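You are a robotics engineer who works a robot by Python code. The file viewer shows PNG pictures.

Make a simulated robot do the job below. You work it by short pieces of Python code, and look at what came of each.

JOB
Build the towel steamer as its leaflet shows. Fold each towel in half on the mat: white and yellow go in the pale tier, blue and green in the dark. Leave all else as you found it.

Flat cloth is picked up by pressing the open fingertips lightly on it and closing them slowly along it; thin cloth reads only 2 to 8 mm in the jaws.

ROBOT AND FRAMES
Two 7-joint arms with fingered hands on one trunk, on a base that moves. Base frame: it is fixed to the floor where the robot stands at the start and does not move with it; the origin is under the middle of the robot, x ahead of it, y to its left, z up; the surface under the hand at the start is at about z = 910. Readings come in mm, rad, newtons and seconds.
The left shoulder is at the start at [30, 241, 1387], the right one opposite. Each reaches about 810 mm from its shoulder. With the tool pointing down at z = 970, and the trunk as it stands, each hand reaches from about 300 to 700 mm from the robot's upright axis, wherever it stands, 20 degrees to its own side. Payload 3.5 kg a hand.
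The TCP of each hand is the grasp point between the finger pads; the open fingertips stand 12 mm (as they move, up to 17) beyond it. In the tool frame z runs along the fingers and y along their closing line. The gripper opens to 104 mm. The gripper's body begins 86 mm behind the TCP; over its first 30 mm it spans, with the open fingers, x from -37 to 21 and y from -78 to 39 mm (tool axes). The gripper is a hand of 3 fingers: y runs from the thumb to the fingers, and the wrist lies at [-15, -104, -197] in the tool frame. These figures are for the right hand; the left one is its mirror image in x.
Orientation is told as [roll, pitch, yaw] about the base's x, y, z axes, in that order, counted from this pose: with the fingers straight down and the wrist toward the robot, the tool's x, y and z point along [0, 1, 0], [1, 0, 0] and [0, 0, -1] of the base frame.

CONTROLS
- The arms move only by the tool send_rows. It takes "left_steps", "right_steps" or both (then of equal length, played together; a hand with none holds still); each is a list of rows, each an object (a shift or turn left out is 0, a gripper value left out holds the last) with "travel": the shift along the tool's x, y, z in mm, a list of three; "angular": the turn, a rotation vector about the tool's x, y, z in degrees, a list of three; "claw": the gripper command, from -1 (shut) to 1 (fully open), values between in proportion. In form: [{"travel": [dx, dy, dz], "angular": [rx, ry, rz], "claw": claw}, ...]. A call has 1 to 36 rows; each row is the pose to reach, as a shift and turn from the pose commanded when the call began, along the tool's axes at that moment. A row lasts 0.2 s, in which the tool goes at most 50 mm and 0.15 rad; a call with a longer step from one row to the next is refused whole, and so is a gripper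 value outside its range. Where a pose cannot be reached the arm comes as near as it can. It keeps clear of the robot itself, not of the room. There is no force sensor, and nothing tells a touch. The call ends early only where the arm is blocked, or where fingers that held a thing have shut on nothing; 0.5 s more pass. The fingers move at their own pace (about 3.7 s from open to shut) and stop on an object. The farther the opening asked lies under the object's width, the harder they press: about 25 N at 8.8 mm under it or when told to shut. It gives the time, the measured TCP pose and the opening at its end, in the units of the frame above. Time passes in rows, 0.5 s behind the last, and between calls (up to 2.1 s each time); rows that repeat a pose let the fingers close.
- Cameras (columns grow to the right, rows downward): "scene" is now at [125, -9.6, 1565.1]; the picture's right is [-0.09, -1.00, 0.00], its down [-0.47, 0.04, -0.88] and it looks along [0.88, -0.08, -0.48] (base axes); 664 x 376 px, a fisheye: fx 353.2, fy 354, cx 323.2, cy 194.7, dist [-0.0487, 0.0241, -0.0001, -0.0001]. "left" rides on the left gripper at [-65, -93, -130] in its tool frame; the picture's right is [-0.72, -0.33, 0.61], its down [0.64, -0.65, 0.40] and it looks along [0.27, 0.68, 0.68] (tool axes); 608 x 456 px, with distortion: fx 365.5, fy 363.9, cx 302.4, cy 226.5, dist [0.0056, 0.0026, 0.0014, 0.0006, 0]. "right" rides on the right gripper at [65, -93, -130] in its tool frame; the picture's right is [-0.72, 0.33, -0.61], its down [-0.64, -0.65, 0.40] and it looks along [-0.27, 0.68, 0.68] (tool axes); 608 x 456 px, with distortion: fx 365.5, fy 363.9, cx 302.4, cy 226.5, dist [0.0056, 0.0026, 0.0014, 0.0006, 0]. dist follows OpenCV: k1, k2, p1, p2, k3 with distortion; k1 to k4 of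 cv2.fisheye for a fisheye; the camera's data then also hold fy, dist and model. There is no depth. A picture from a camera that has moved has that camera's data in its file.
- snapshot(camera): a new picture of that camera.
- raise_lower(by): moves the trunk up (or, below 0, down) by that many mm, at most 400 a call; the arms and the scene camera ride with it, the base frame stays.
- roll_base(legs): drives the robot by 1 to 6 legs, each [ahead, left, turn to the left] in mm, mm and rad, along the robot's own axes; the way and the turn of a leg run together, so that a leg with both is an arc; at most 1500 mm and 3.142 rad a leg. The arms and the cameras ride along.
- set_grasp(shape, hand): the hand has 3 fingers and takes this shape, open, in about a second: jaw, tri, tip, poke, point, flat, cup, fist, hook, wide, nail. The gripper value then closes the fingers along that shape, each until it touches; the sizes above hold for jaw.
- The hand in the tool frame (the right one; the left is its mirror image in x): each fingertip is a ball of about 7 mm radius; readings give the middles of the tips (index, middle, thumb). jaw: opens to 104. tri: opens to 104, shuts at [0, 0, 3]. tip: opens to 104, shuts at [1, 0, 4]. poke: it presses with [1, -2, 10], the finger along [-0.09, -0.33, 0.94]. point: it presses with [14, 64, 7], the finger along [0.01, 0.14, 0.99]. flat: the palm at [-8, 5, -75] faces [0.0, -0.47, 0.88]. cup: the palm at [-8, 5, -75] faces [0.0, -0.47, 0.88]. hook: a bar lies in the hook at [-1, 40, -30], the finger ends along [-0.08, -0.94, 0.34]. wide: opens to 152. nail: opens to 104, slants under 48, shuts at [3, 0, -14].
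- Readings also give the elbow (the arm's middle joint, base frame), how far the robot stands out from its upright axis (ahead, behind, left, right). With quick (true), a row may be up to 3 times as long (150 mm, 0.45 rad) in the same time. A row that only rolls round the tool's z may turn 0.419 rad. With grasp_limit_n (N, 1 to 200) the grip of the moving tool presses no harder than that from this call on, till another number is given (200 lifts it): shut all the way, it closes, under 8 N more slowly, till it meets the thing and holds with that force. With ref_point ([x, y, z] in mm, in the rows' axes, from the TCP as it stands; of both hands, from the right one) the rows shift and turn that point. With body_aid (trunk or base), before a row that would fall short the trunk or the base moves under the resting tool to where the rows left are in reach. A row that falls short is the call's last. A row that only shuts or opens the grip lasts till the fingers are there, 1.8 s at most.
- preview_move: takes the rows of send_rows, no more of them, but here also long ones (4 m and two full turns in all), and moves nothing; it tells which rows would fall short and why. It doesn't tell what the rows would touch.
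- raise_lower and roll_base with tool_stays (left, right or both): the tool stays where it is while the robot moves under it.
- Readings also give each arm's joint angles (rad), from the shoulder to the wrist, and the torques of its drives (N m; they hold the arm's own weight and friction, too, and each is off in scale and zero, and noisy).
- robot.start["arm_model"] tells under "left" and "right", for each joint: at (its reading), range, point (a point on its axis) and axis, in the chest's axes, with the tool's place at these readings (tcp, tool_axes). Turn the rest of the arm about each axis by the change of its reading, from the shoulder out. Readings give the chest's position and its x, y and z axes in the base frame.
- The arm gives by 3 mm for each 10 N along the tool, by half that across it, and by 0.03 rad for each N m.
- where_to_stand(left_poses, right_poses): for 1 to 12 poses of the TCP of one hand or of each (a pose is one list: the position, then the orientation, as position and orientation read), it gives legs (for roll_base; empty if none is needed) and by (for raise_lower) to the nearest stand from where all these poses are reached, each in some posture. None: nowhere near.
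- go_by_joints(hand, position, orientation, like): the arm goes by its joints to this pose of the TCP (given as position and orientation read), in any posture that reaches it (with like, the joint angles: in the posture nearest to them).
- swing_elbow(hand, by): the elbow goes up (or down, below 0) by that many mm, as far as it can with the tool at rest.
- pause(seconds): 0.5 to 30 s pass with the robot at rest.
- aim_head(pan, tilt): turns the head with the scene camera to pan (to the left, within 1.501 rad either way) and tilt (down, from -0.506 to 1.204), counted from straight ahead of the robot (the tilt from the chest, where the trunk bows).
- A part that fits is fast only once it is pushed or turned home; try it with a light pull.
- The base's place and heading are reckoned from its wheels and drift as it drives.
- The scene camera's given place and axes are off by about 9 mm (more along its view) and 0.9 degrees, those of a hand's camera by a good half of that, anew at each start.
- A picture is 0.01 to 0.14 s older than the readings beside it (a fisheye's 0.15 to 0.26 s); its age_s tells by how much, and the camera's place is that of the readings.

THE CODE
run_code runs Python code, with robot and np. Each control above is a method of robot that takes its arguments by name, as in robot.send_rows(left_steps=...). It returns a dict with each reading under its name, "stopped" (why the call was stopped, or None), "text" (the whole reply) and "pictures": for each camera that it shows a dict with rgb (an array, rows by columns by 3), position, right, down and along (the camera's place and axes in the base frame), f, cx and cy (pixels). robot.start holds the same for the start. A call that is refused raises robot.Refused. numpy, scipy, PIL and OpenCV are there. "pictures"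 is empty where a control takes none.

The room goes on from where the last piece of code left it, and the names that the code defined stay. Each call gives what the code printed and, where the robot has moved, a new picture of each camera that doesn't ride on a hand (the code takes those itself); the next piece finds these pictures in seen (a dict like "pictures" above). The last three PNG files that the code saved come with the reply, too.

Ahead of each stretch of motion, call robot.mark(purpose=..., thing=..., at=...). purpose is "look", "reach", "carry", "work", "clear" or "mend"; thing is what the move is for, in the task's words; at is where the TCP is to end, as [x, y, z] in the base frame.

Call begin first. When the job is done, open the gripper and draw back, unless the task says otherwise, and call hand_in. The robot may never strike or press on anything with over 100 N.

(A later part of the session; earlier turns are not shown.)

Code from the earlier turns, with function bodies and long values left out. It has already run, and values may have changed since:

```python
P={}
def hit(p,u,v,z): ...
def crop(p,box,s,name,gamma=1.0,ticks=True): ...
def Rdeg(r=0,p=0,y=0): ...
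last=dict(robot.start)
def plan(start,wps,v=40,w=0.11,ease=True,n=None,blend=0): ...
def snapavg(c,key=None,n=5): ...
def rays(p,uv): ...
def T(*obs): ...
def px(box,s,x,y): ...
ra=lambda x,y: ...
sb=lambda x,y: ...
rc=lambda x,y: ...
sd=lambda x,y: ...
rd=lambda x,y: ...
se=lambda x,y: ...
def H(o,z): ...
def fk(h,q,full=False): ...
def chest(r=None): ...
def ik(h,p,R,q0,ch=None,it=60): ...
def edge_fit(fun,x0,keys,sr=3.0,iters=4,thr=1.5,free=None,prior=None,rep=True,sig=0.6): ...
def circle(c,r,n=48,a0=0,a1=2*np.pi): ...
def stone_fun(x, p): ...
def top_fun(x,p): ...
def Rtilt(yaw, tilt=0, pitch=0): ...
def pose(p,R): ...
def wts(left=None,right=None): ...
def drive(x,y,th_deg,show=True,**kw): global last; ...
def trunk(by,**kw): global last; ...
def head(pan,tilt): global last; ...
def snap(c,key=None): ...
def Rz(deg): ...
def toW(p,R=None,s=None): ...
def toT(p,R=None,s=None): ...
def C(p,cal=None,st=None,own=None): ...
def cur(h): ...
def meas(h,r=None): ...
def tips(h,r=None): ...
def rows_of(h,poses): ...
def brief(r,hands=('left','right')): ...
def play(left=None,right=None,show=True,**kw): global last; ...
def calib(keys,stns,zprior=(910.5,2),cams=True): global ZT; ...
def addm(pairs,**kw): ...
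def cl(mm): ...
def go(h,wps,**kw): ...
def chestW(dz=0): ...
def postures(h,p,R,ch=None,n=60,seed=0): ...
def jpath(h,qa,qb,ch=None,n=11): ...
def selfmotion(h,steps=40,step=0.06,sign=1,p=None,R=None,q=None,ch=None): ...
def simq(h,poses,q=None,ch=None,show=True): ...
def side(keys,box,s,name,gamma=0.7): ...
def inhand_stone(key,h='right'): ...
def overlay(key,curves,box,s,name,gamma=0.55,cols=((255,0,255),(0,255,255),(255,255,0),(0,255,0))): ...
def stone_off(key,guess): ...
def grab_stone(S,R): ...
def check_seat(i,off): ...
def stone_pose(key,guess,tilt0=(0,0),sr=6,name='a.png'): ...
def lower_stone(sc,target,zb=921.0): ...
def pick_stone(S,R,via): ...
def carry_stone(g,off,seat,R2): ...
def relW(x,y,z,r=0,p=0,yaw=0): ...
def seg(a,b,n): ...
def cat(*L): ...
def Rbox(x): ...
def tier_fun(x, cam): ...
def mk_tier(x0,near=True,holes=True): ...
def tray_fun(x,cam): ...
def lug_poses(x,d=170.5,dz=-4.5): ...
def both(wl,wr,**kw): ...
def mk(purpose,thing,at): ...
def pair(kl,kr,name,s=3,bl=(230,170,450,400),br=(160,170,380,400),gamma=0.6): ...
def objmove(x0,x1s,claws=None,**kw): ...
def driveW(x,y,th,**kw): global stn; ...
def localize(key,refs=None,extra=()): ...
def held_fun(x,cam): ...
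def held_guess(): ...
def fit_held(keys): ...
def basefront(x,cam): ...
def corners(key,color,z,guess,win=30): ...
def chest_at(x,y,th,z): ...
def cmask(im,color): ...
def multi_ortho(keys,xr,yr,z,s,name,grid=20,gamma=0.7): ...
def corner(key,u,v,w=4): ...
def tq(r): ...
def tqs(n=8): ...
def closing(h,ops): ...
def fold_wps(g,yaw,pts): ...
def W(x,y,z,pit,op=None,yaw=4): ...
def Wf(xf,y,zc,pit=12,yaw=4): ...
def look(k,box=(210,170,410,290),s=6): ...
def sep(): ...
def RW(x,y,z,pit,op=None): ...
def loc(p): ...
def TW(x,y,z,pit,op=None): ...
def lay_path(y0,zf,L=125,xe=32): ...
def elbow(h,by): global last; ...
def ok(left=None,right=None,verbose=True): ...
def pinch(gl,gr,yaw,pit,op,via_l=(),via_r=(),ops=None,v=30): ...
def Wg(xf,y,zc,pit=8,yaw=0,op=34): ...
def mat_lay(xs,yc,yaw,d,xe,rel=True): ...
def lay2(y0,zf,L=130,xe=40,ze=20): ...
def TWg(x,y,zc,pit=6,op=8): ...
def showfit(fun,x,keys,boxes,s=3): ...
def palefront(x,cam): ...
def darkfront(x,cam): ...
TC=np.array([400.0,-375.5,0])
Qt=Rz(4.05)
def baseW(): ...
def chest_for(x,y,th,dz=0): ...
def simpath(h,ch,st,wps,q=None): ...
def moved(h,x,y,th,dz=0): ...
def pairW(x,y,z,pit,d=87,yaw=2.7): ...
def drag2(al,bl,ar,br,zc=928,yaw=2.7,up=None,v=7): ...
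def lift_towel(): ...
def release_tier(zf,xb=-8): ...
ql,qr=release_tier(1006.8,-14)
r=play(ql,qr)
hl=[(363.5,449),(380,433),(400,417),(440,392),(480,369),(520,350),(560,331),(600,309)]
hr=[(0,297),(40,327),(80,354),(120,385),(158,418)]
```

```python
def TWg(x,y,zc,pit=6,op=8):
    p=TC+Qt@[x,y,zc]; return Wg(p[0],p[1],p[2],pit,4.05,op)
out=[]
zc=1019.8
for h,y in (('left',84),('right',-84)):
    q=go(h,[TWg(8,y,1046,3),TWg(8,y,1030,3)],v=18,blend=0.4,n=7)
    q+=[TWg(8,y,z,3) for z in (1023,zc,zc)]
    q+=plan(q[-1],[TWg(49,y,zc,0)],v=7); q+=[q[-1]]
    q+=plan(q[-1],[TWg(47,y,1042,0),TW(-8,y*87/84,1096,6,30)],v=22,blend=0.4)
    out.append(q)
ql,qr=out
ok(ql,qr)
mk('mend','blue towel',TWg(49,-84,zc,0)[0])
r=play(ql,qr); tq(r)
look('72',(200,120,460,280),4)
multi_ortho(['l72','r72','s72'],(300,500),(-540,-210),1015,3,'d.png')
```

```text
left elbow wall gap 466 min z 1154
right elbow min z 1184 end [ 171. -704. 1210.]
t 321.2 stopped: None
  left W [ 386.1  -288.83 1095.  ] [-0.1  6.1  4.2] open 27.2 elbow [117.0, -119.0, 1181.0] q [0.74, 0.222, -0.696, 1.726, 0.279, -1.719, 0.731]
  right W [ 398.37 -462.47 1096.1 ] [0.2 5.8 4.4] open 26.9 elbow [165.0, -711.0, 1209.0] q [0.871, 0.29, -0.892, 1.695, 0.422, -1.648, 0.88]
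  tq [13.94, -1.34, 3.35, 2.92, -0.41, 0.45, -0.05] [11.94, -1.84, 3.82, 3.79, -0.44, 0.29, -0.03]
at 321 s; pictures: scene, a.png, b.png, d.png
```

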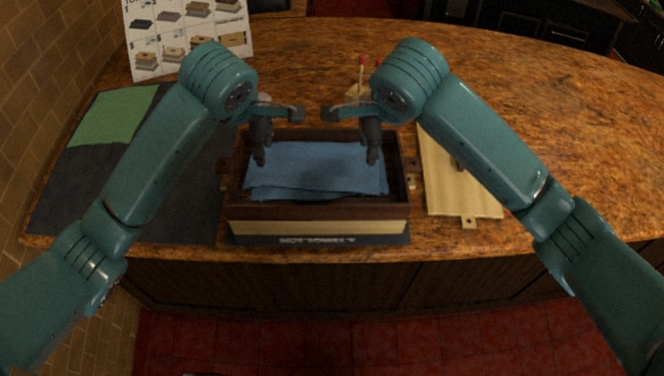

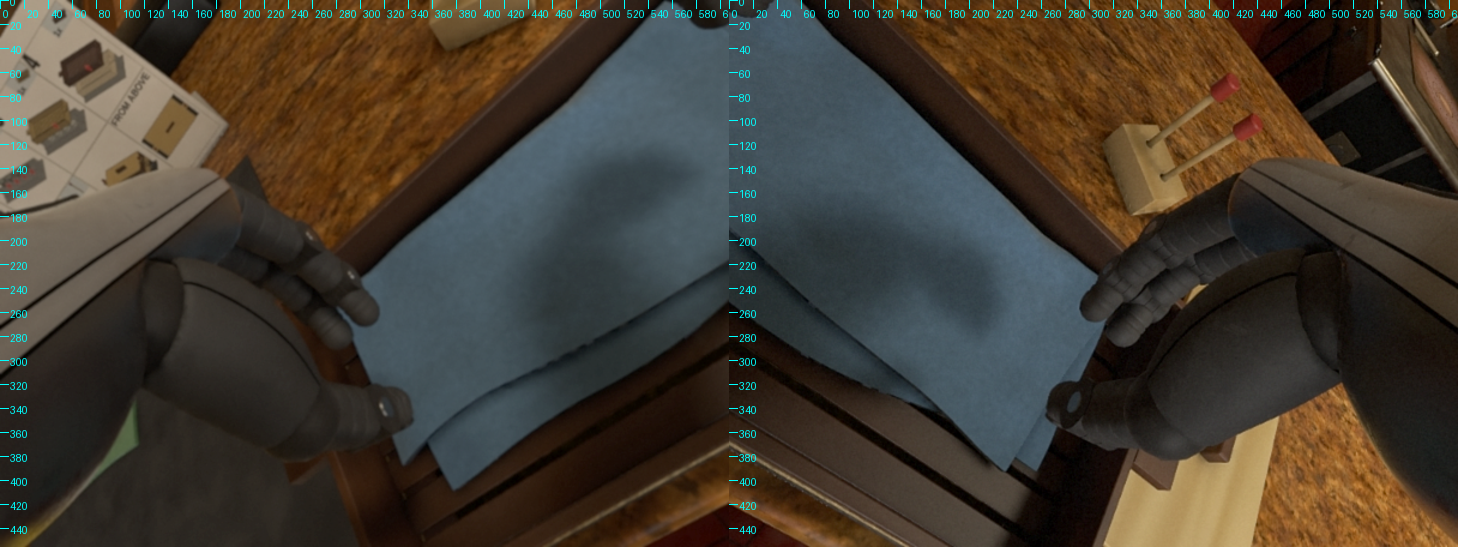

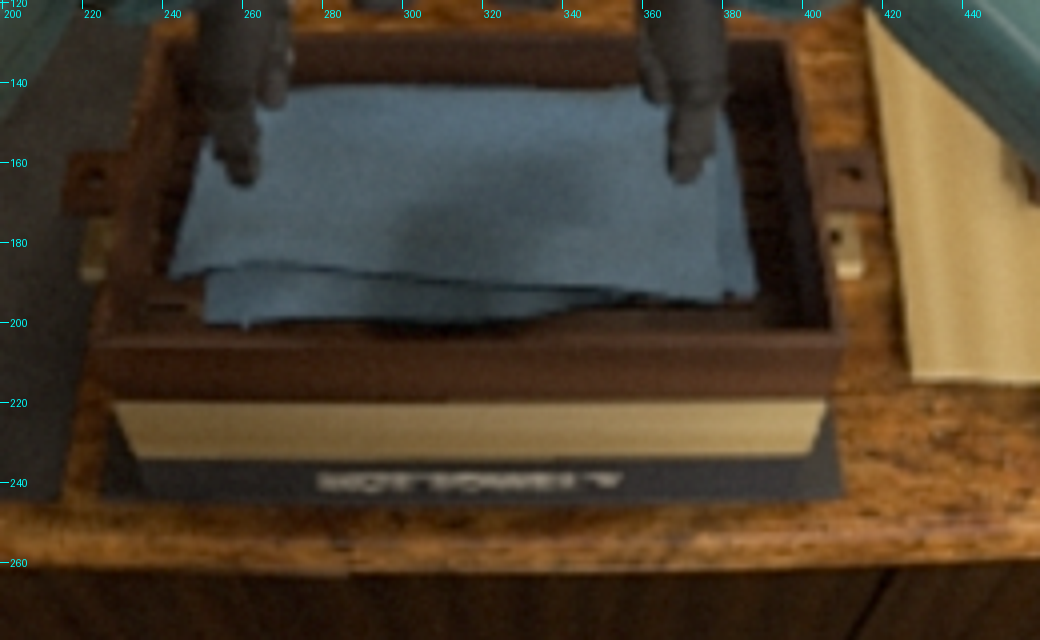

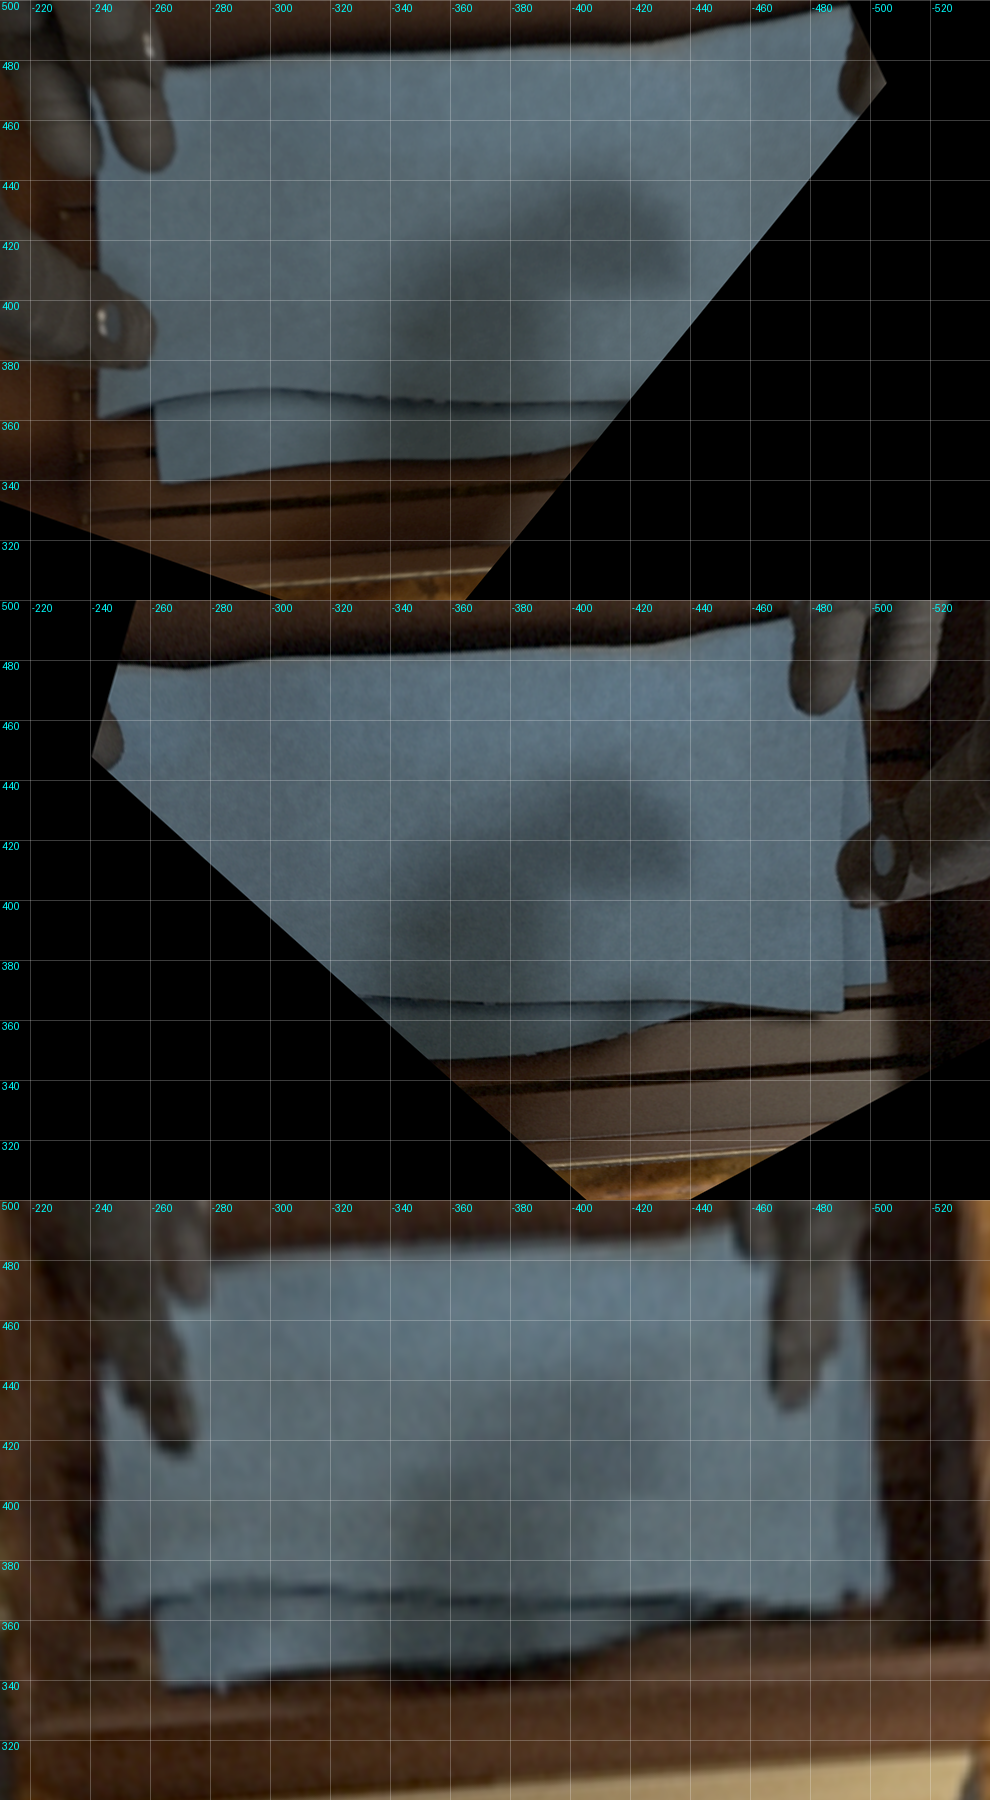

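```python
zc=1021.6
q=go('left',[TWg(2,102,1046,8),TWg(0,102,1031,8)],v=18,blend=0.4)
q+=[TWg(0,102,z,8) for z in (1024.5,zc,zc)]
q+=plan(q[-1],[TWg(-25,83,zc,8)],v=7); q+=[q[-1]]
q+=plan(q[-1],[TWg(-24,83,1044,8),TW(-8,87,1096,6,30)],v=22,blend=0.4)
ok(q,None)
mk('work','blue towel',TWg(-25,83,zc,8)[0])
r=play(q,None); tq(r)
look('73',(200,120,460,280),4)
multi_ortho(['l73','r73','s73'],(300,500),(-540,-210),1015,3,'d.png')
```

```text
left elbow wall gap 454 min z 1154
t 326.3 stopped: None
  left W [ 385.9  -288.83 1094.7 ] [-0.1  6.2  4.1] open 28.2 elbow [117.0, -118.0, 1181.0] q [0.74, 0.222, -0.696, 1.726, 0.281, -1.719, 0.731]
  tq [14.28, -2.07, 3.76, 3.67, -0.4, 0.28, -0.05] [11.63, -1.27, 3.76, 3.99, -0.4, 0.28, -0.01]
at 326 s; pictures: scene, a.png, b.png, d.png
```

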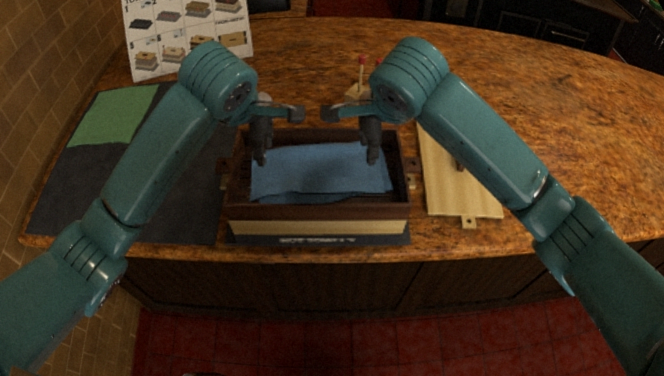

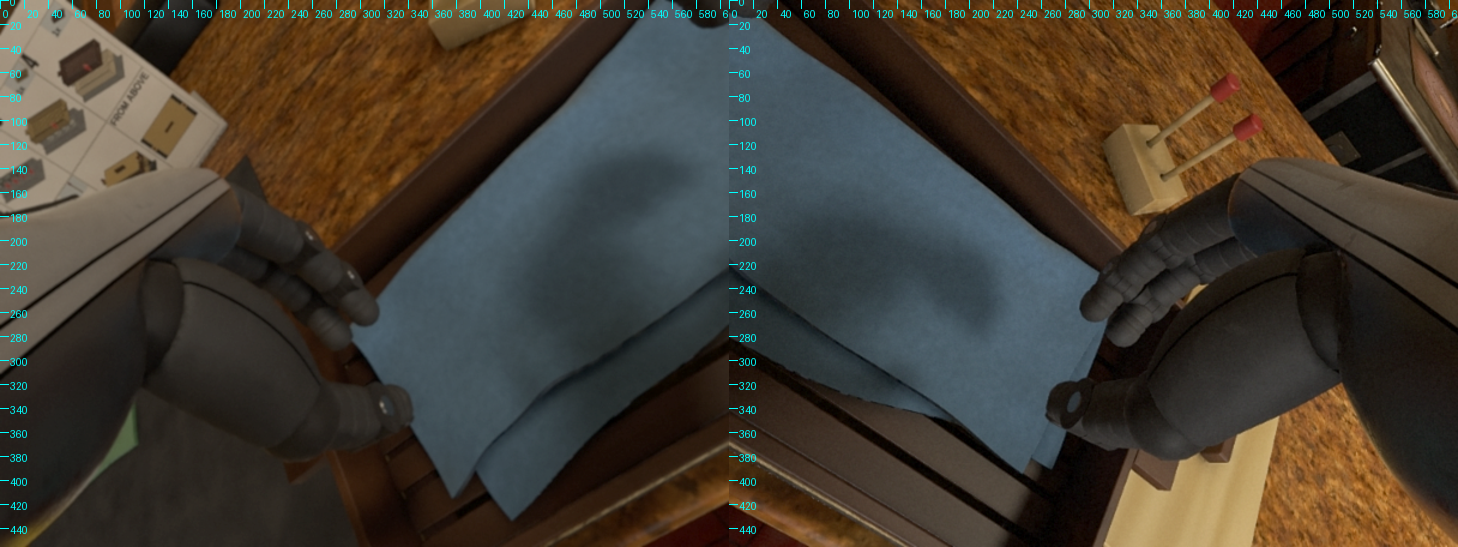

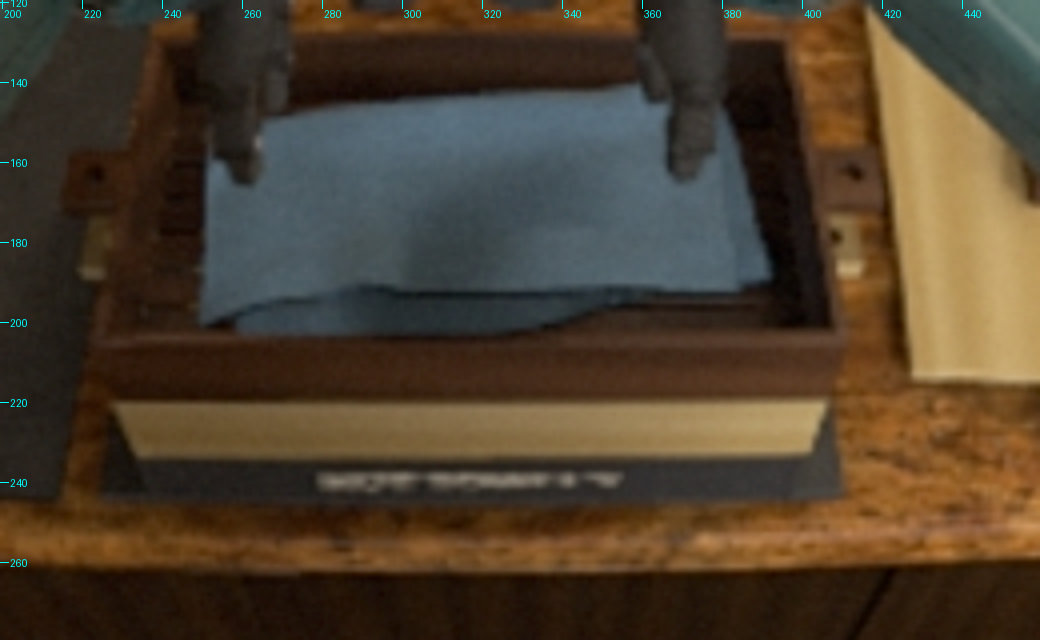

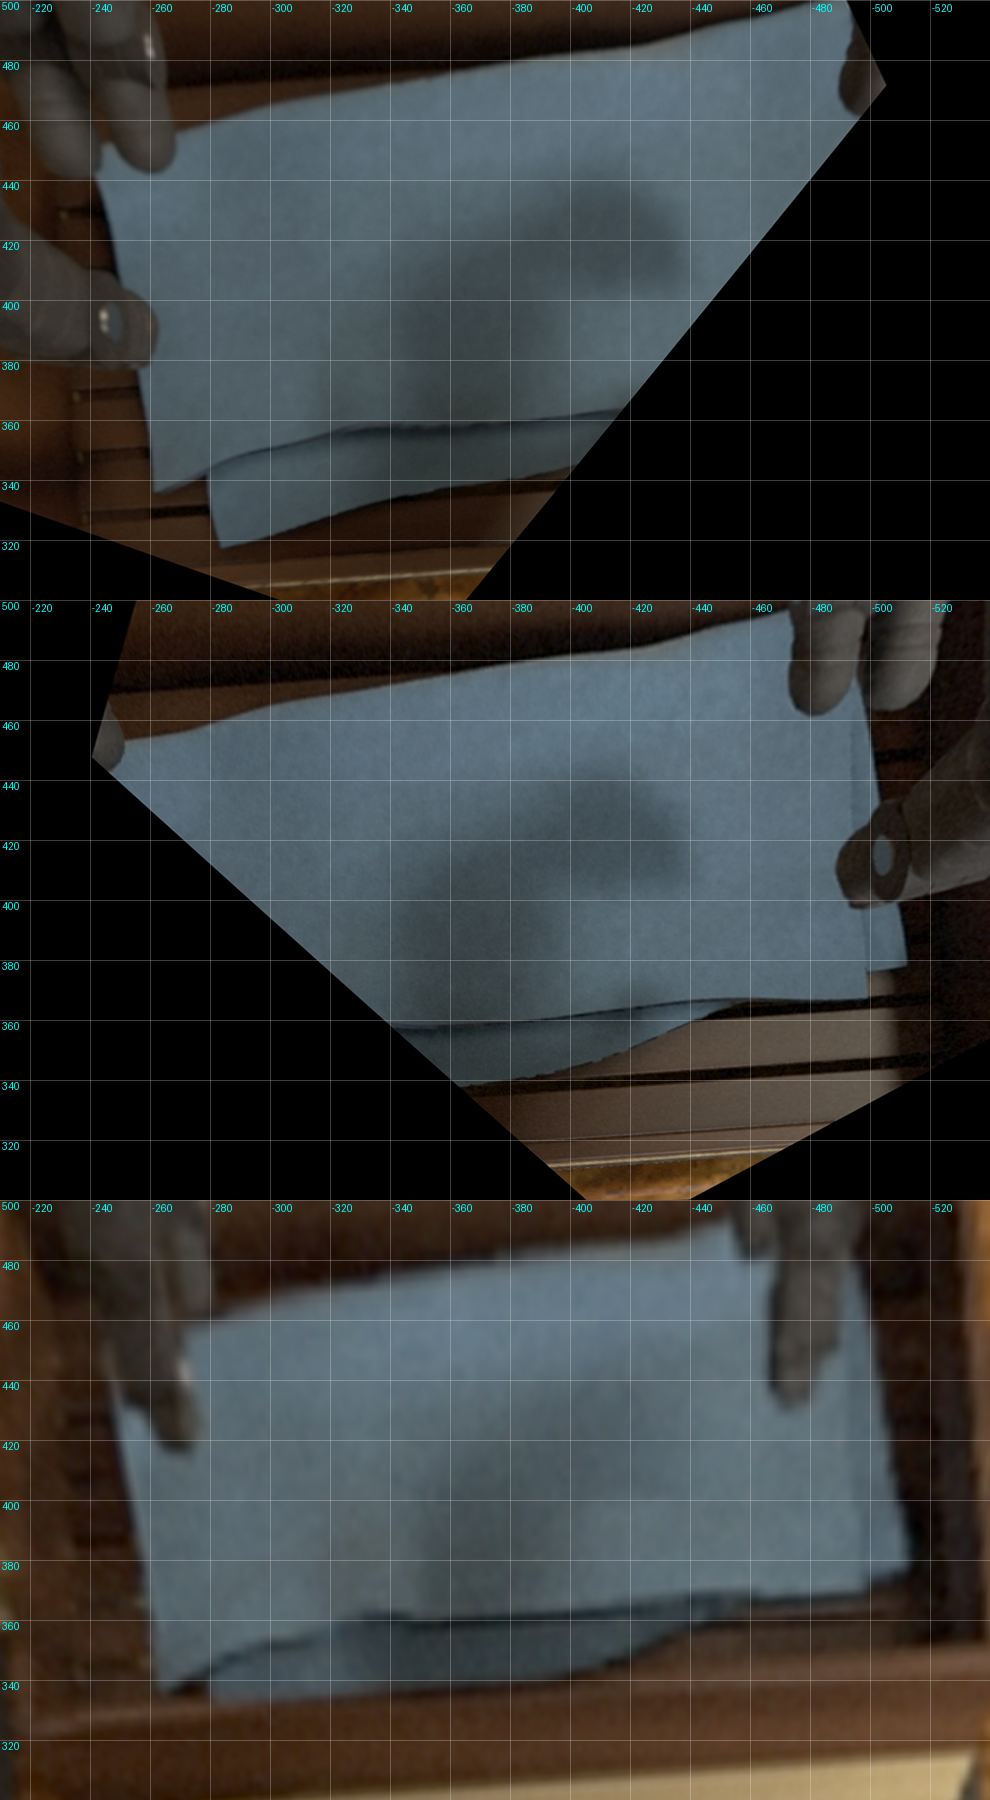

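```python
print(last['left_fingertips'])
def TWt(x,y,zc,pit=-13,yaw=0,op=30):
    R=Rdeg(0,pit,yaw); return (TC+Qt@[x,y,zc]-R@[-0.3,-(op/2+7.2),2.8],R,cl(op))
print(loc(hit(C('l73'),378,415,1013)), loc([376.5,-255.5,0]))
zc=1016.6
q=go('left',[TWt(-12,118,1050),TWt(-13,118,1030)],v=18,blend=0.4)
q+=[TWt(-13,118,z) for z in (1021,zc,zc)]
q+=plan(q[-1],[TWt(-33,109,zc)],v=6); q+=[q[-1]]
q+=plan(q[-1],[TWt(-31,108,1042),TW(-8,87,1096,6,30)],v=22,blend=0.4)
ok(q,None)
mk('mend','blue towel',TWt(-33,109,zc)[0])
r=play(q,None); tq(r)
look('74',(200,120,460,280),4)
multi_ortho(['l74','r74','s74'],(300,500),(-540,-210),1015,3,'d.png')
```

```text
[[-6.7, 21.4, 3.7], [11.4, 22.1, 3.7], [-0.1, -22.7, 2.6]]
[ -55.69  118.55 1013.  ] [-14.97 121.36   0.  ]
left elbow wall gap 413 min z 1138
t 331.3 stopped: None
  left W [ 386.2  -289.03 1094.9 ] [-0.1  6.   4. ] open 30.1 elbow [116.0, -120.0, 1179.0] q [0.731, 0.215, -0.684, 1.728, 0.269, -1.719, 0.719]
  tq [13.68, -1.24, 3.49, 2.77, -0.31, 0.3, -0.07] [11.45, -1.25, 3.96, 4.04, -0.38, 0.31, 0.01]
at 331 s; pictures: scene, a.png, b.png, d.png
```

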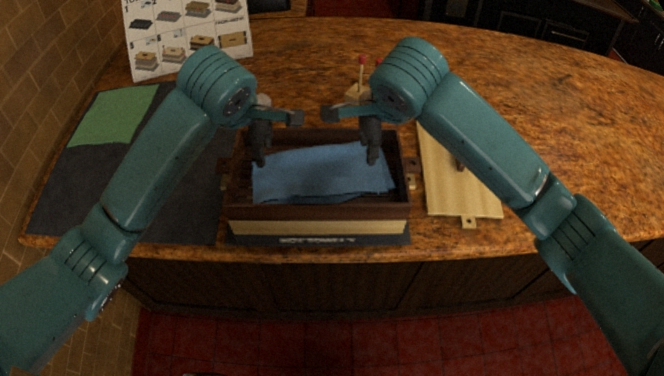

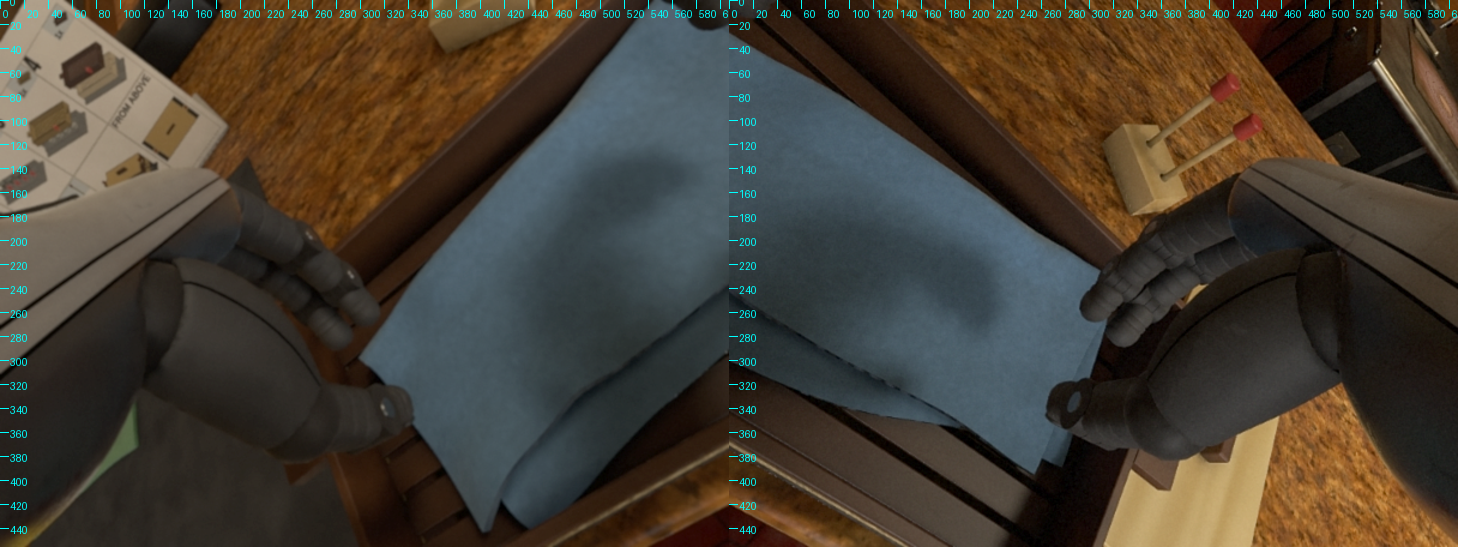

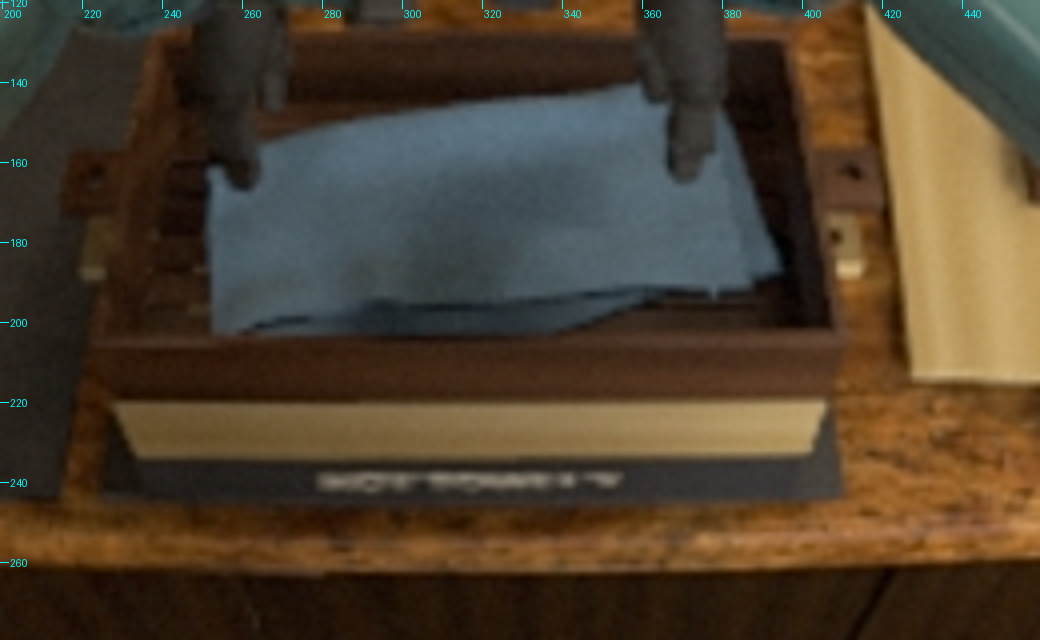

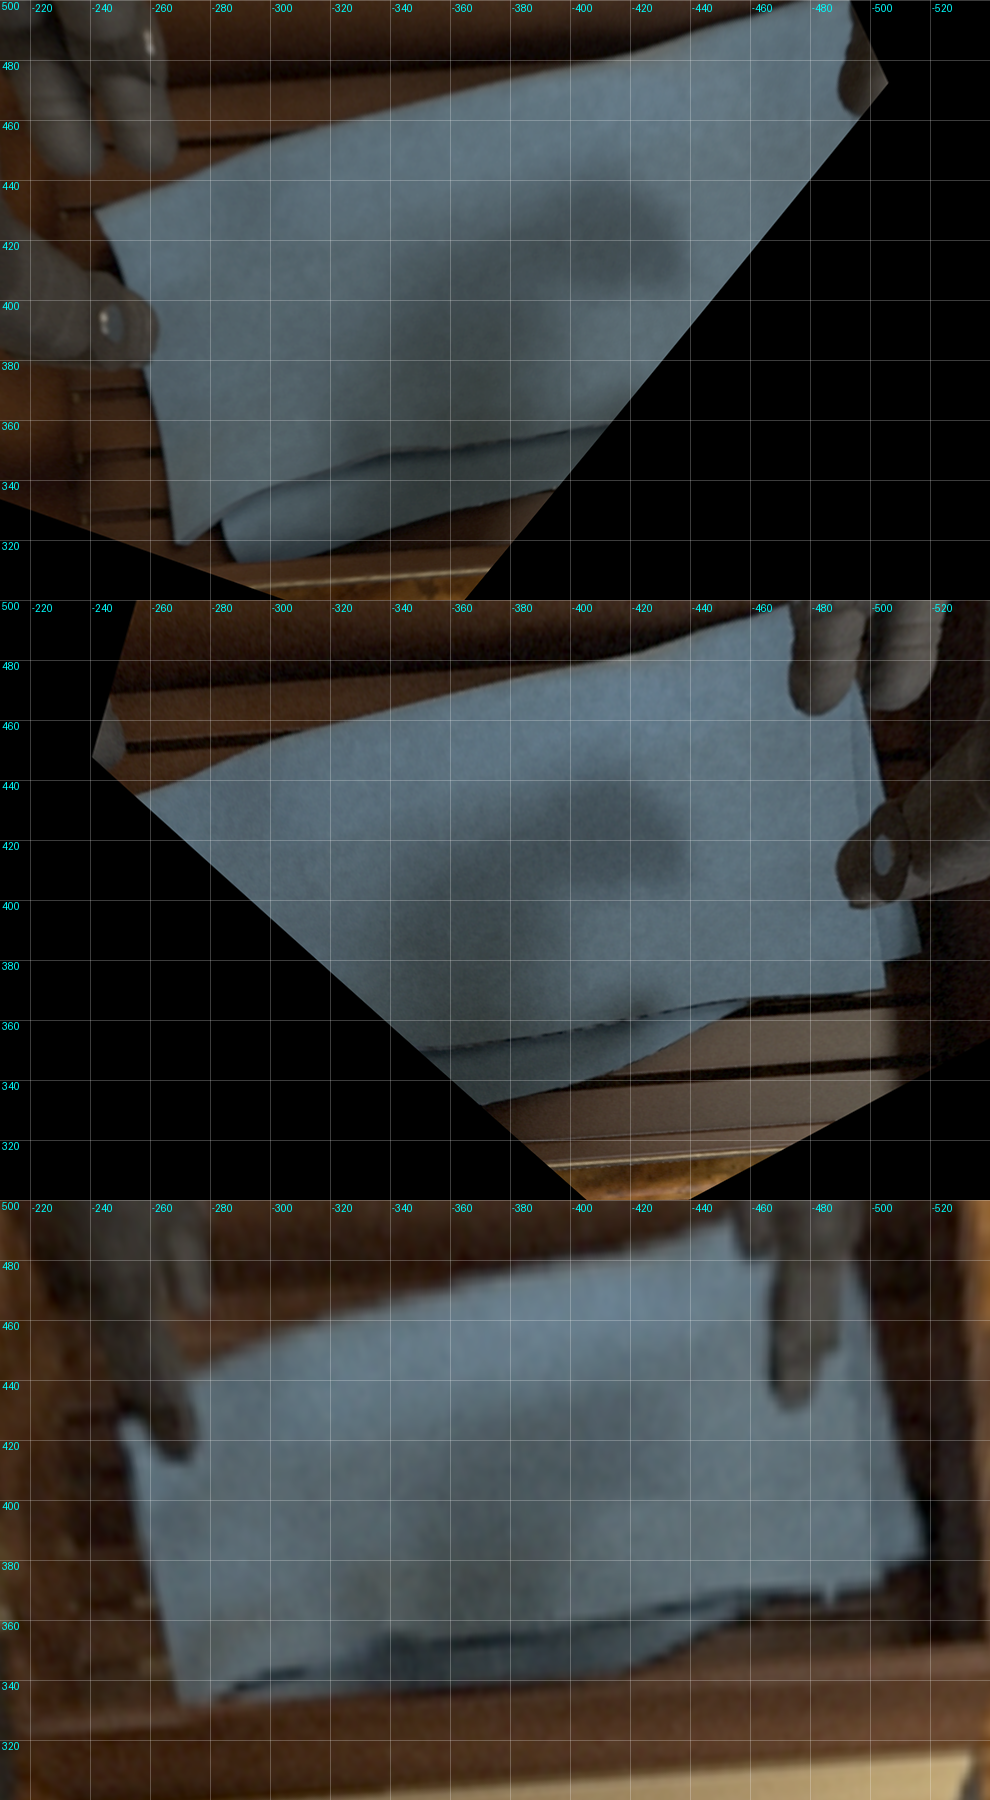

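```python
zc=1020.3
q=go('left',[TWg(-8,86,1048,4),TWg(-9,86,1032,4)],v=18,blend=0.4)
q+=[TWg(-9,86,z,4) for z in (1024,zc,zc)]
q+=plan(q[-1],[TWg(33,107,zc,2)],v=8); q+=[q[-1]]
q+=plan(q[-1],[TWg(32,106,1044,2),TW(-4,87,1100,5,40)],v=22,blend=0.4)
ok(q,None)
mk('mend','blue towel',TWg(33,107,zc,2)[0])
r=play(q,None); tq(r)
look('75',(200,120,460,280),4)
multi_ortho(['l75','r75','s75'],(300,500),(-540,-210),1015,3,'d.png')
```

```text
left elbow wall gap 454 min z 1152
t 336.6 stopped: None
  left W [ 389.79 -288.68 1099.  ] [-0.1  4.9  4. ] open 37.1 elbow [118.0, -118.0, 1181.0] q [0.742, 0.222, -0.693, 1.733, 0.269, -1.709, 0.726]
  tq [12.85, -0.47, 3.44, 2.99, -0.32, 0.42, 0.08] [11.44, -1.35, 3.71, 4.32, -0.4, 0.26, 0.03]
at 337 s; pictures: scene, a.png, b.png, d.png
```

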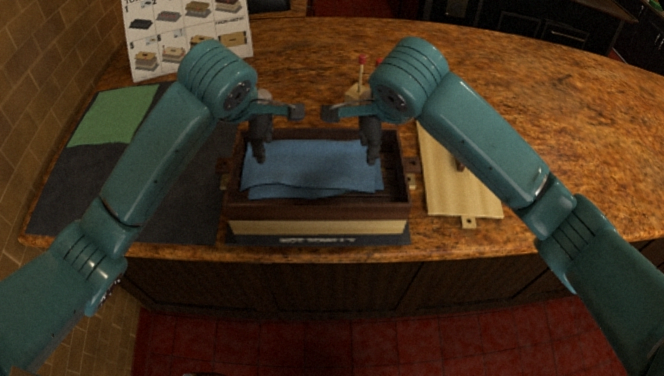

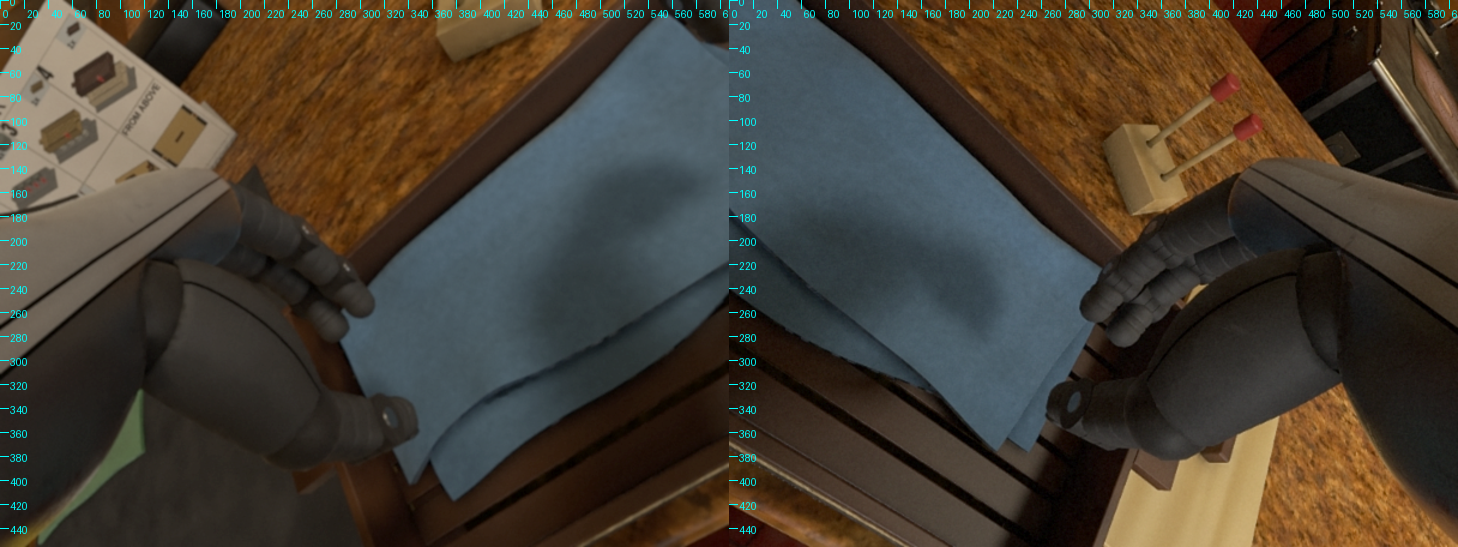

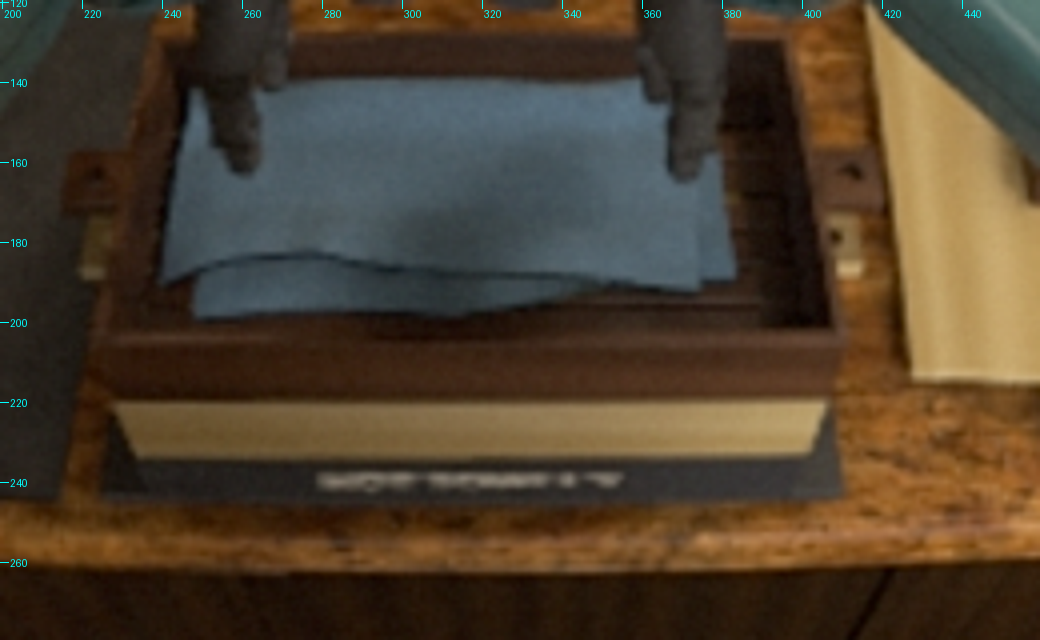

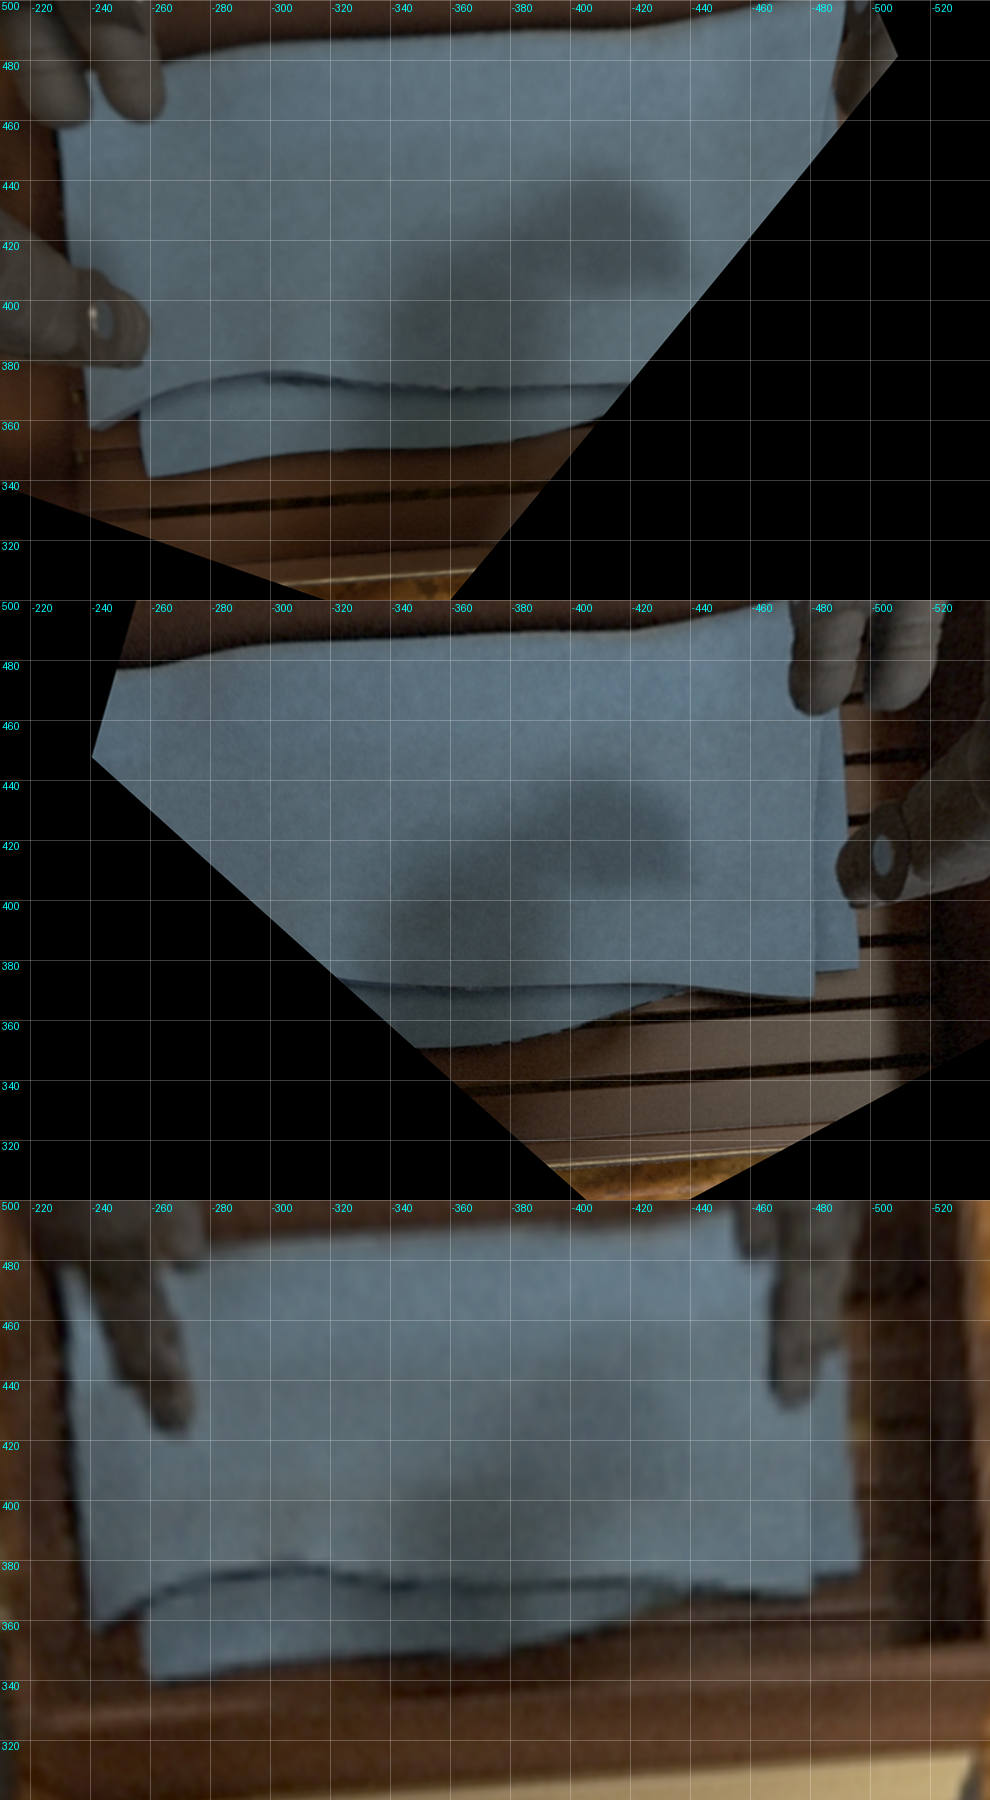

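```python
mk('reach','green towel',[640,180,925])
r=driveW(97,-30,3.2)
look('76',(120,80,400,260),4)
localize('s76'); print(baseW())
multi_ortho(['l76','s76'],(530,850),(110,440),918.5,2.5,'d.png')
```

```text
t 339.6 stopped: None
  left W [ 600.18   85.26 1098.4 ] [-0.1  4.9  3.3] open 39.4 elbow [335.0, 255.0, 1181.0] q [0.742, 0.222, -0.693, 1.731, 0.267, -1.709, 0.726]
  right W [ 606.66  -88.76 1095.8 ] [0.2 5.9 3.7] open 26.9 elbow [377.0, -340.0, 1211.0] q [0.881, 0.297, -0.908, 1.695, 0.435, -1.642, 0.892]
  base [102.0, -42.2, 0.039] chest [113.0, -40.7, 1392.1]
s76-s2 n=73 0.03; s76-s3 n=84 0.02; s76-s4 n=77 0.02; s76-s5 n=85 0.03; s76-r1 n=42 0.03; s76-r2 n=39 0.03; 
stn {13: [1.14, 13.03, 0.93]} own {'s76': [-0.0, 0.1, 0.14, -0.08, 0.06, -0.04]}
(np.float64(97.7644966149034), np.float64(-34.88223505884319), np.float64(3.1682593204415896))
at 340 s; pictures: scene, a.png, b.png, d.png
```

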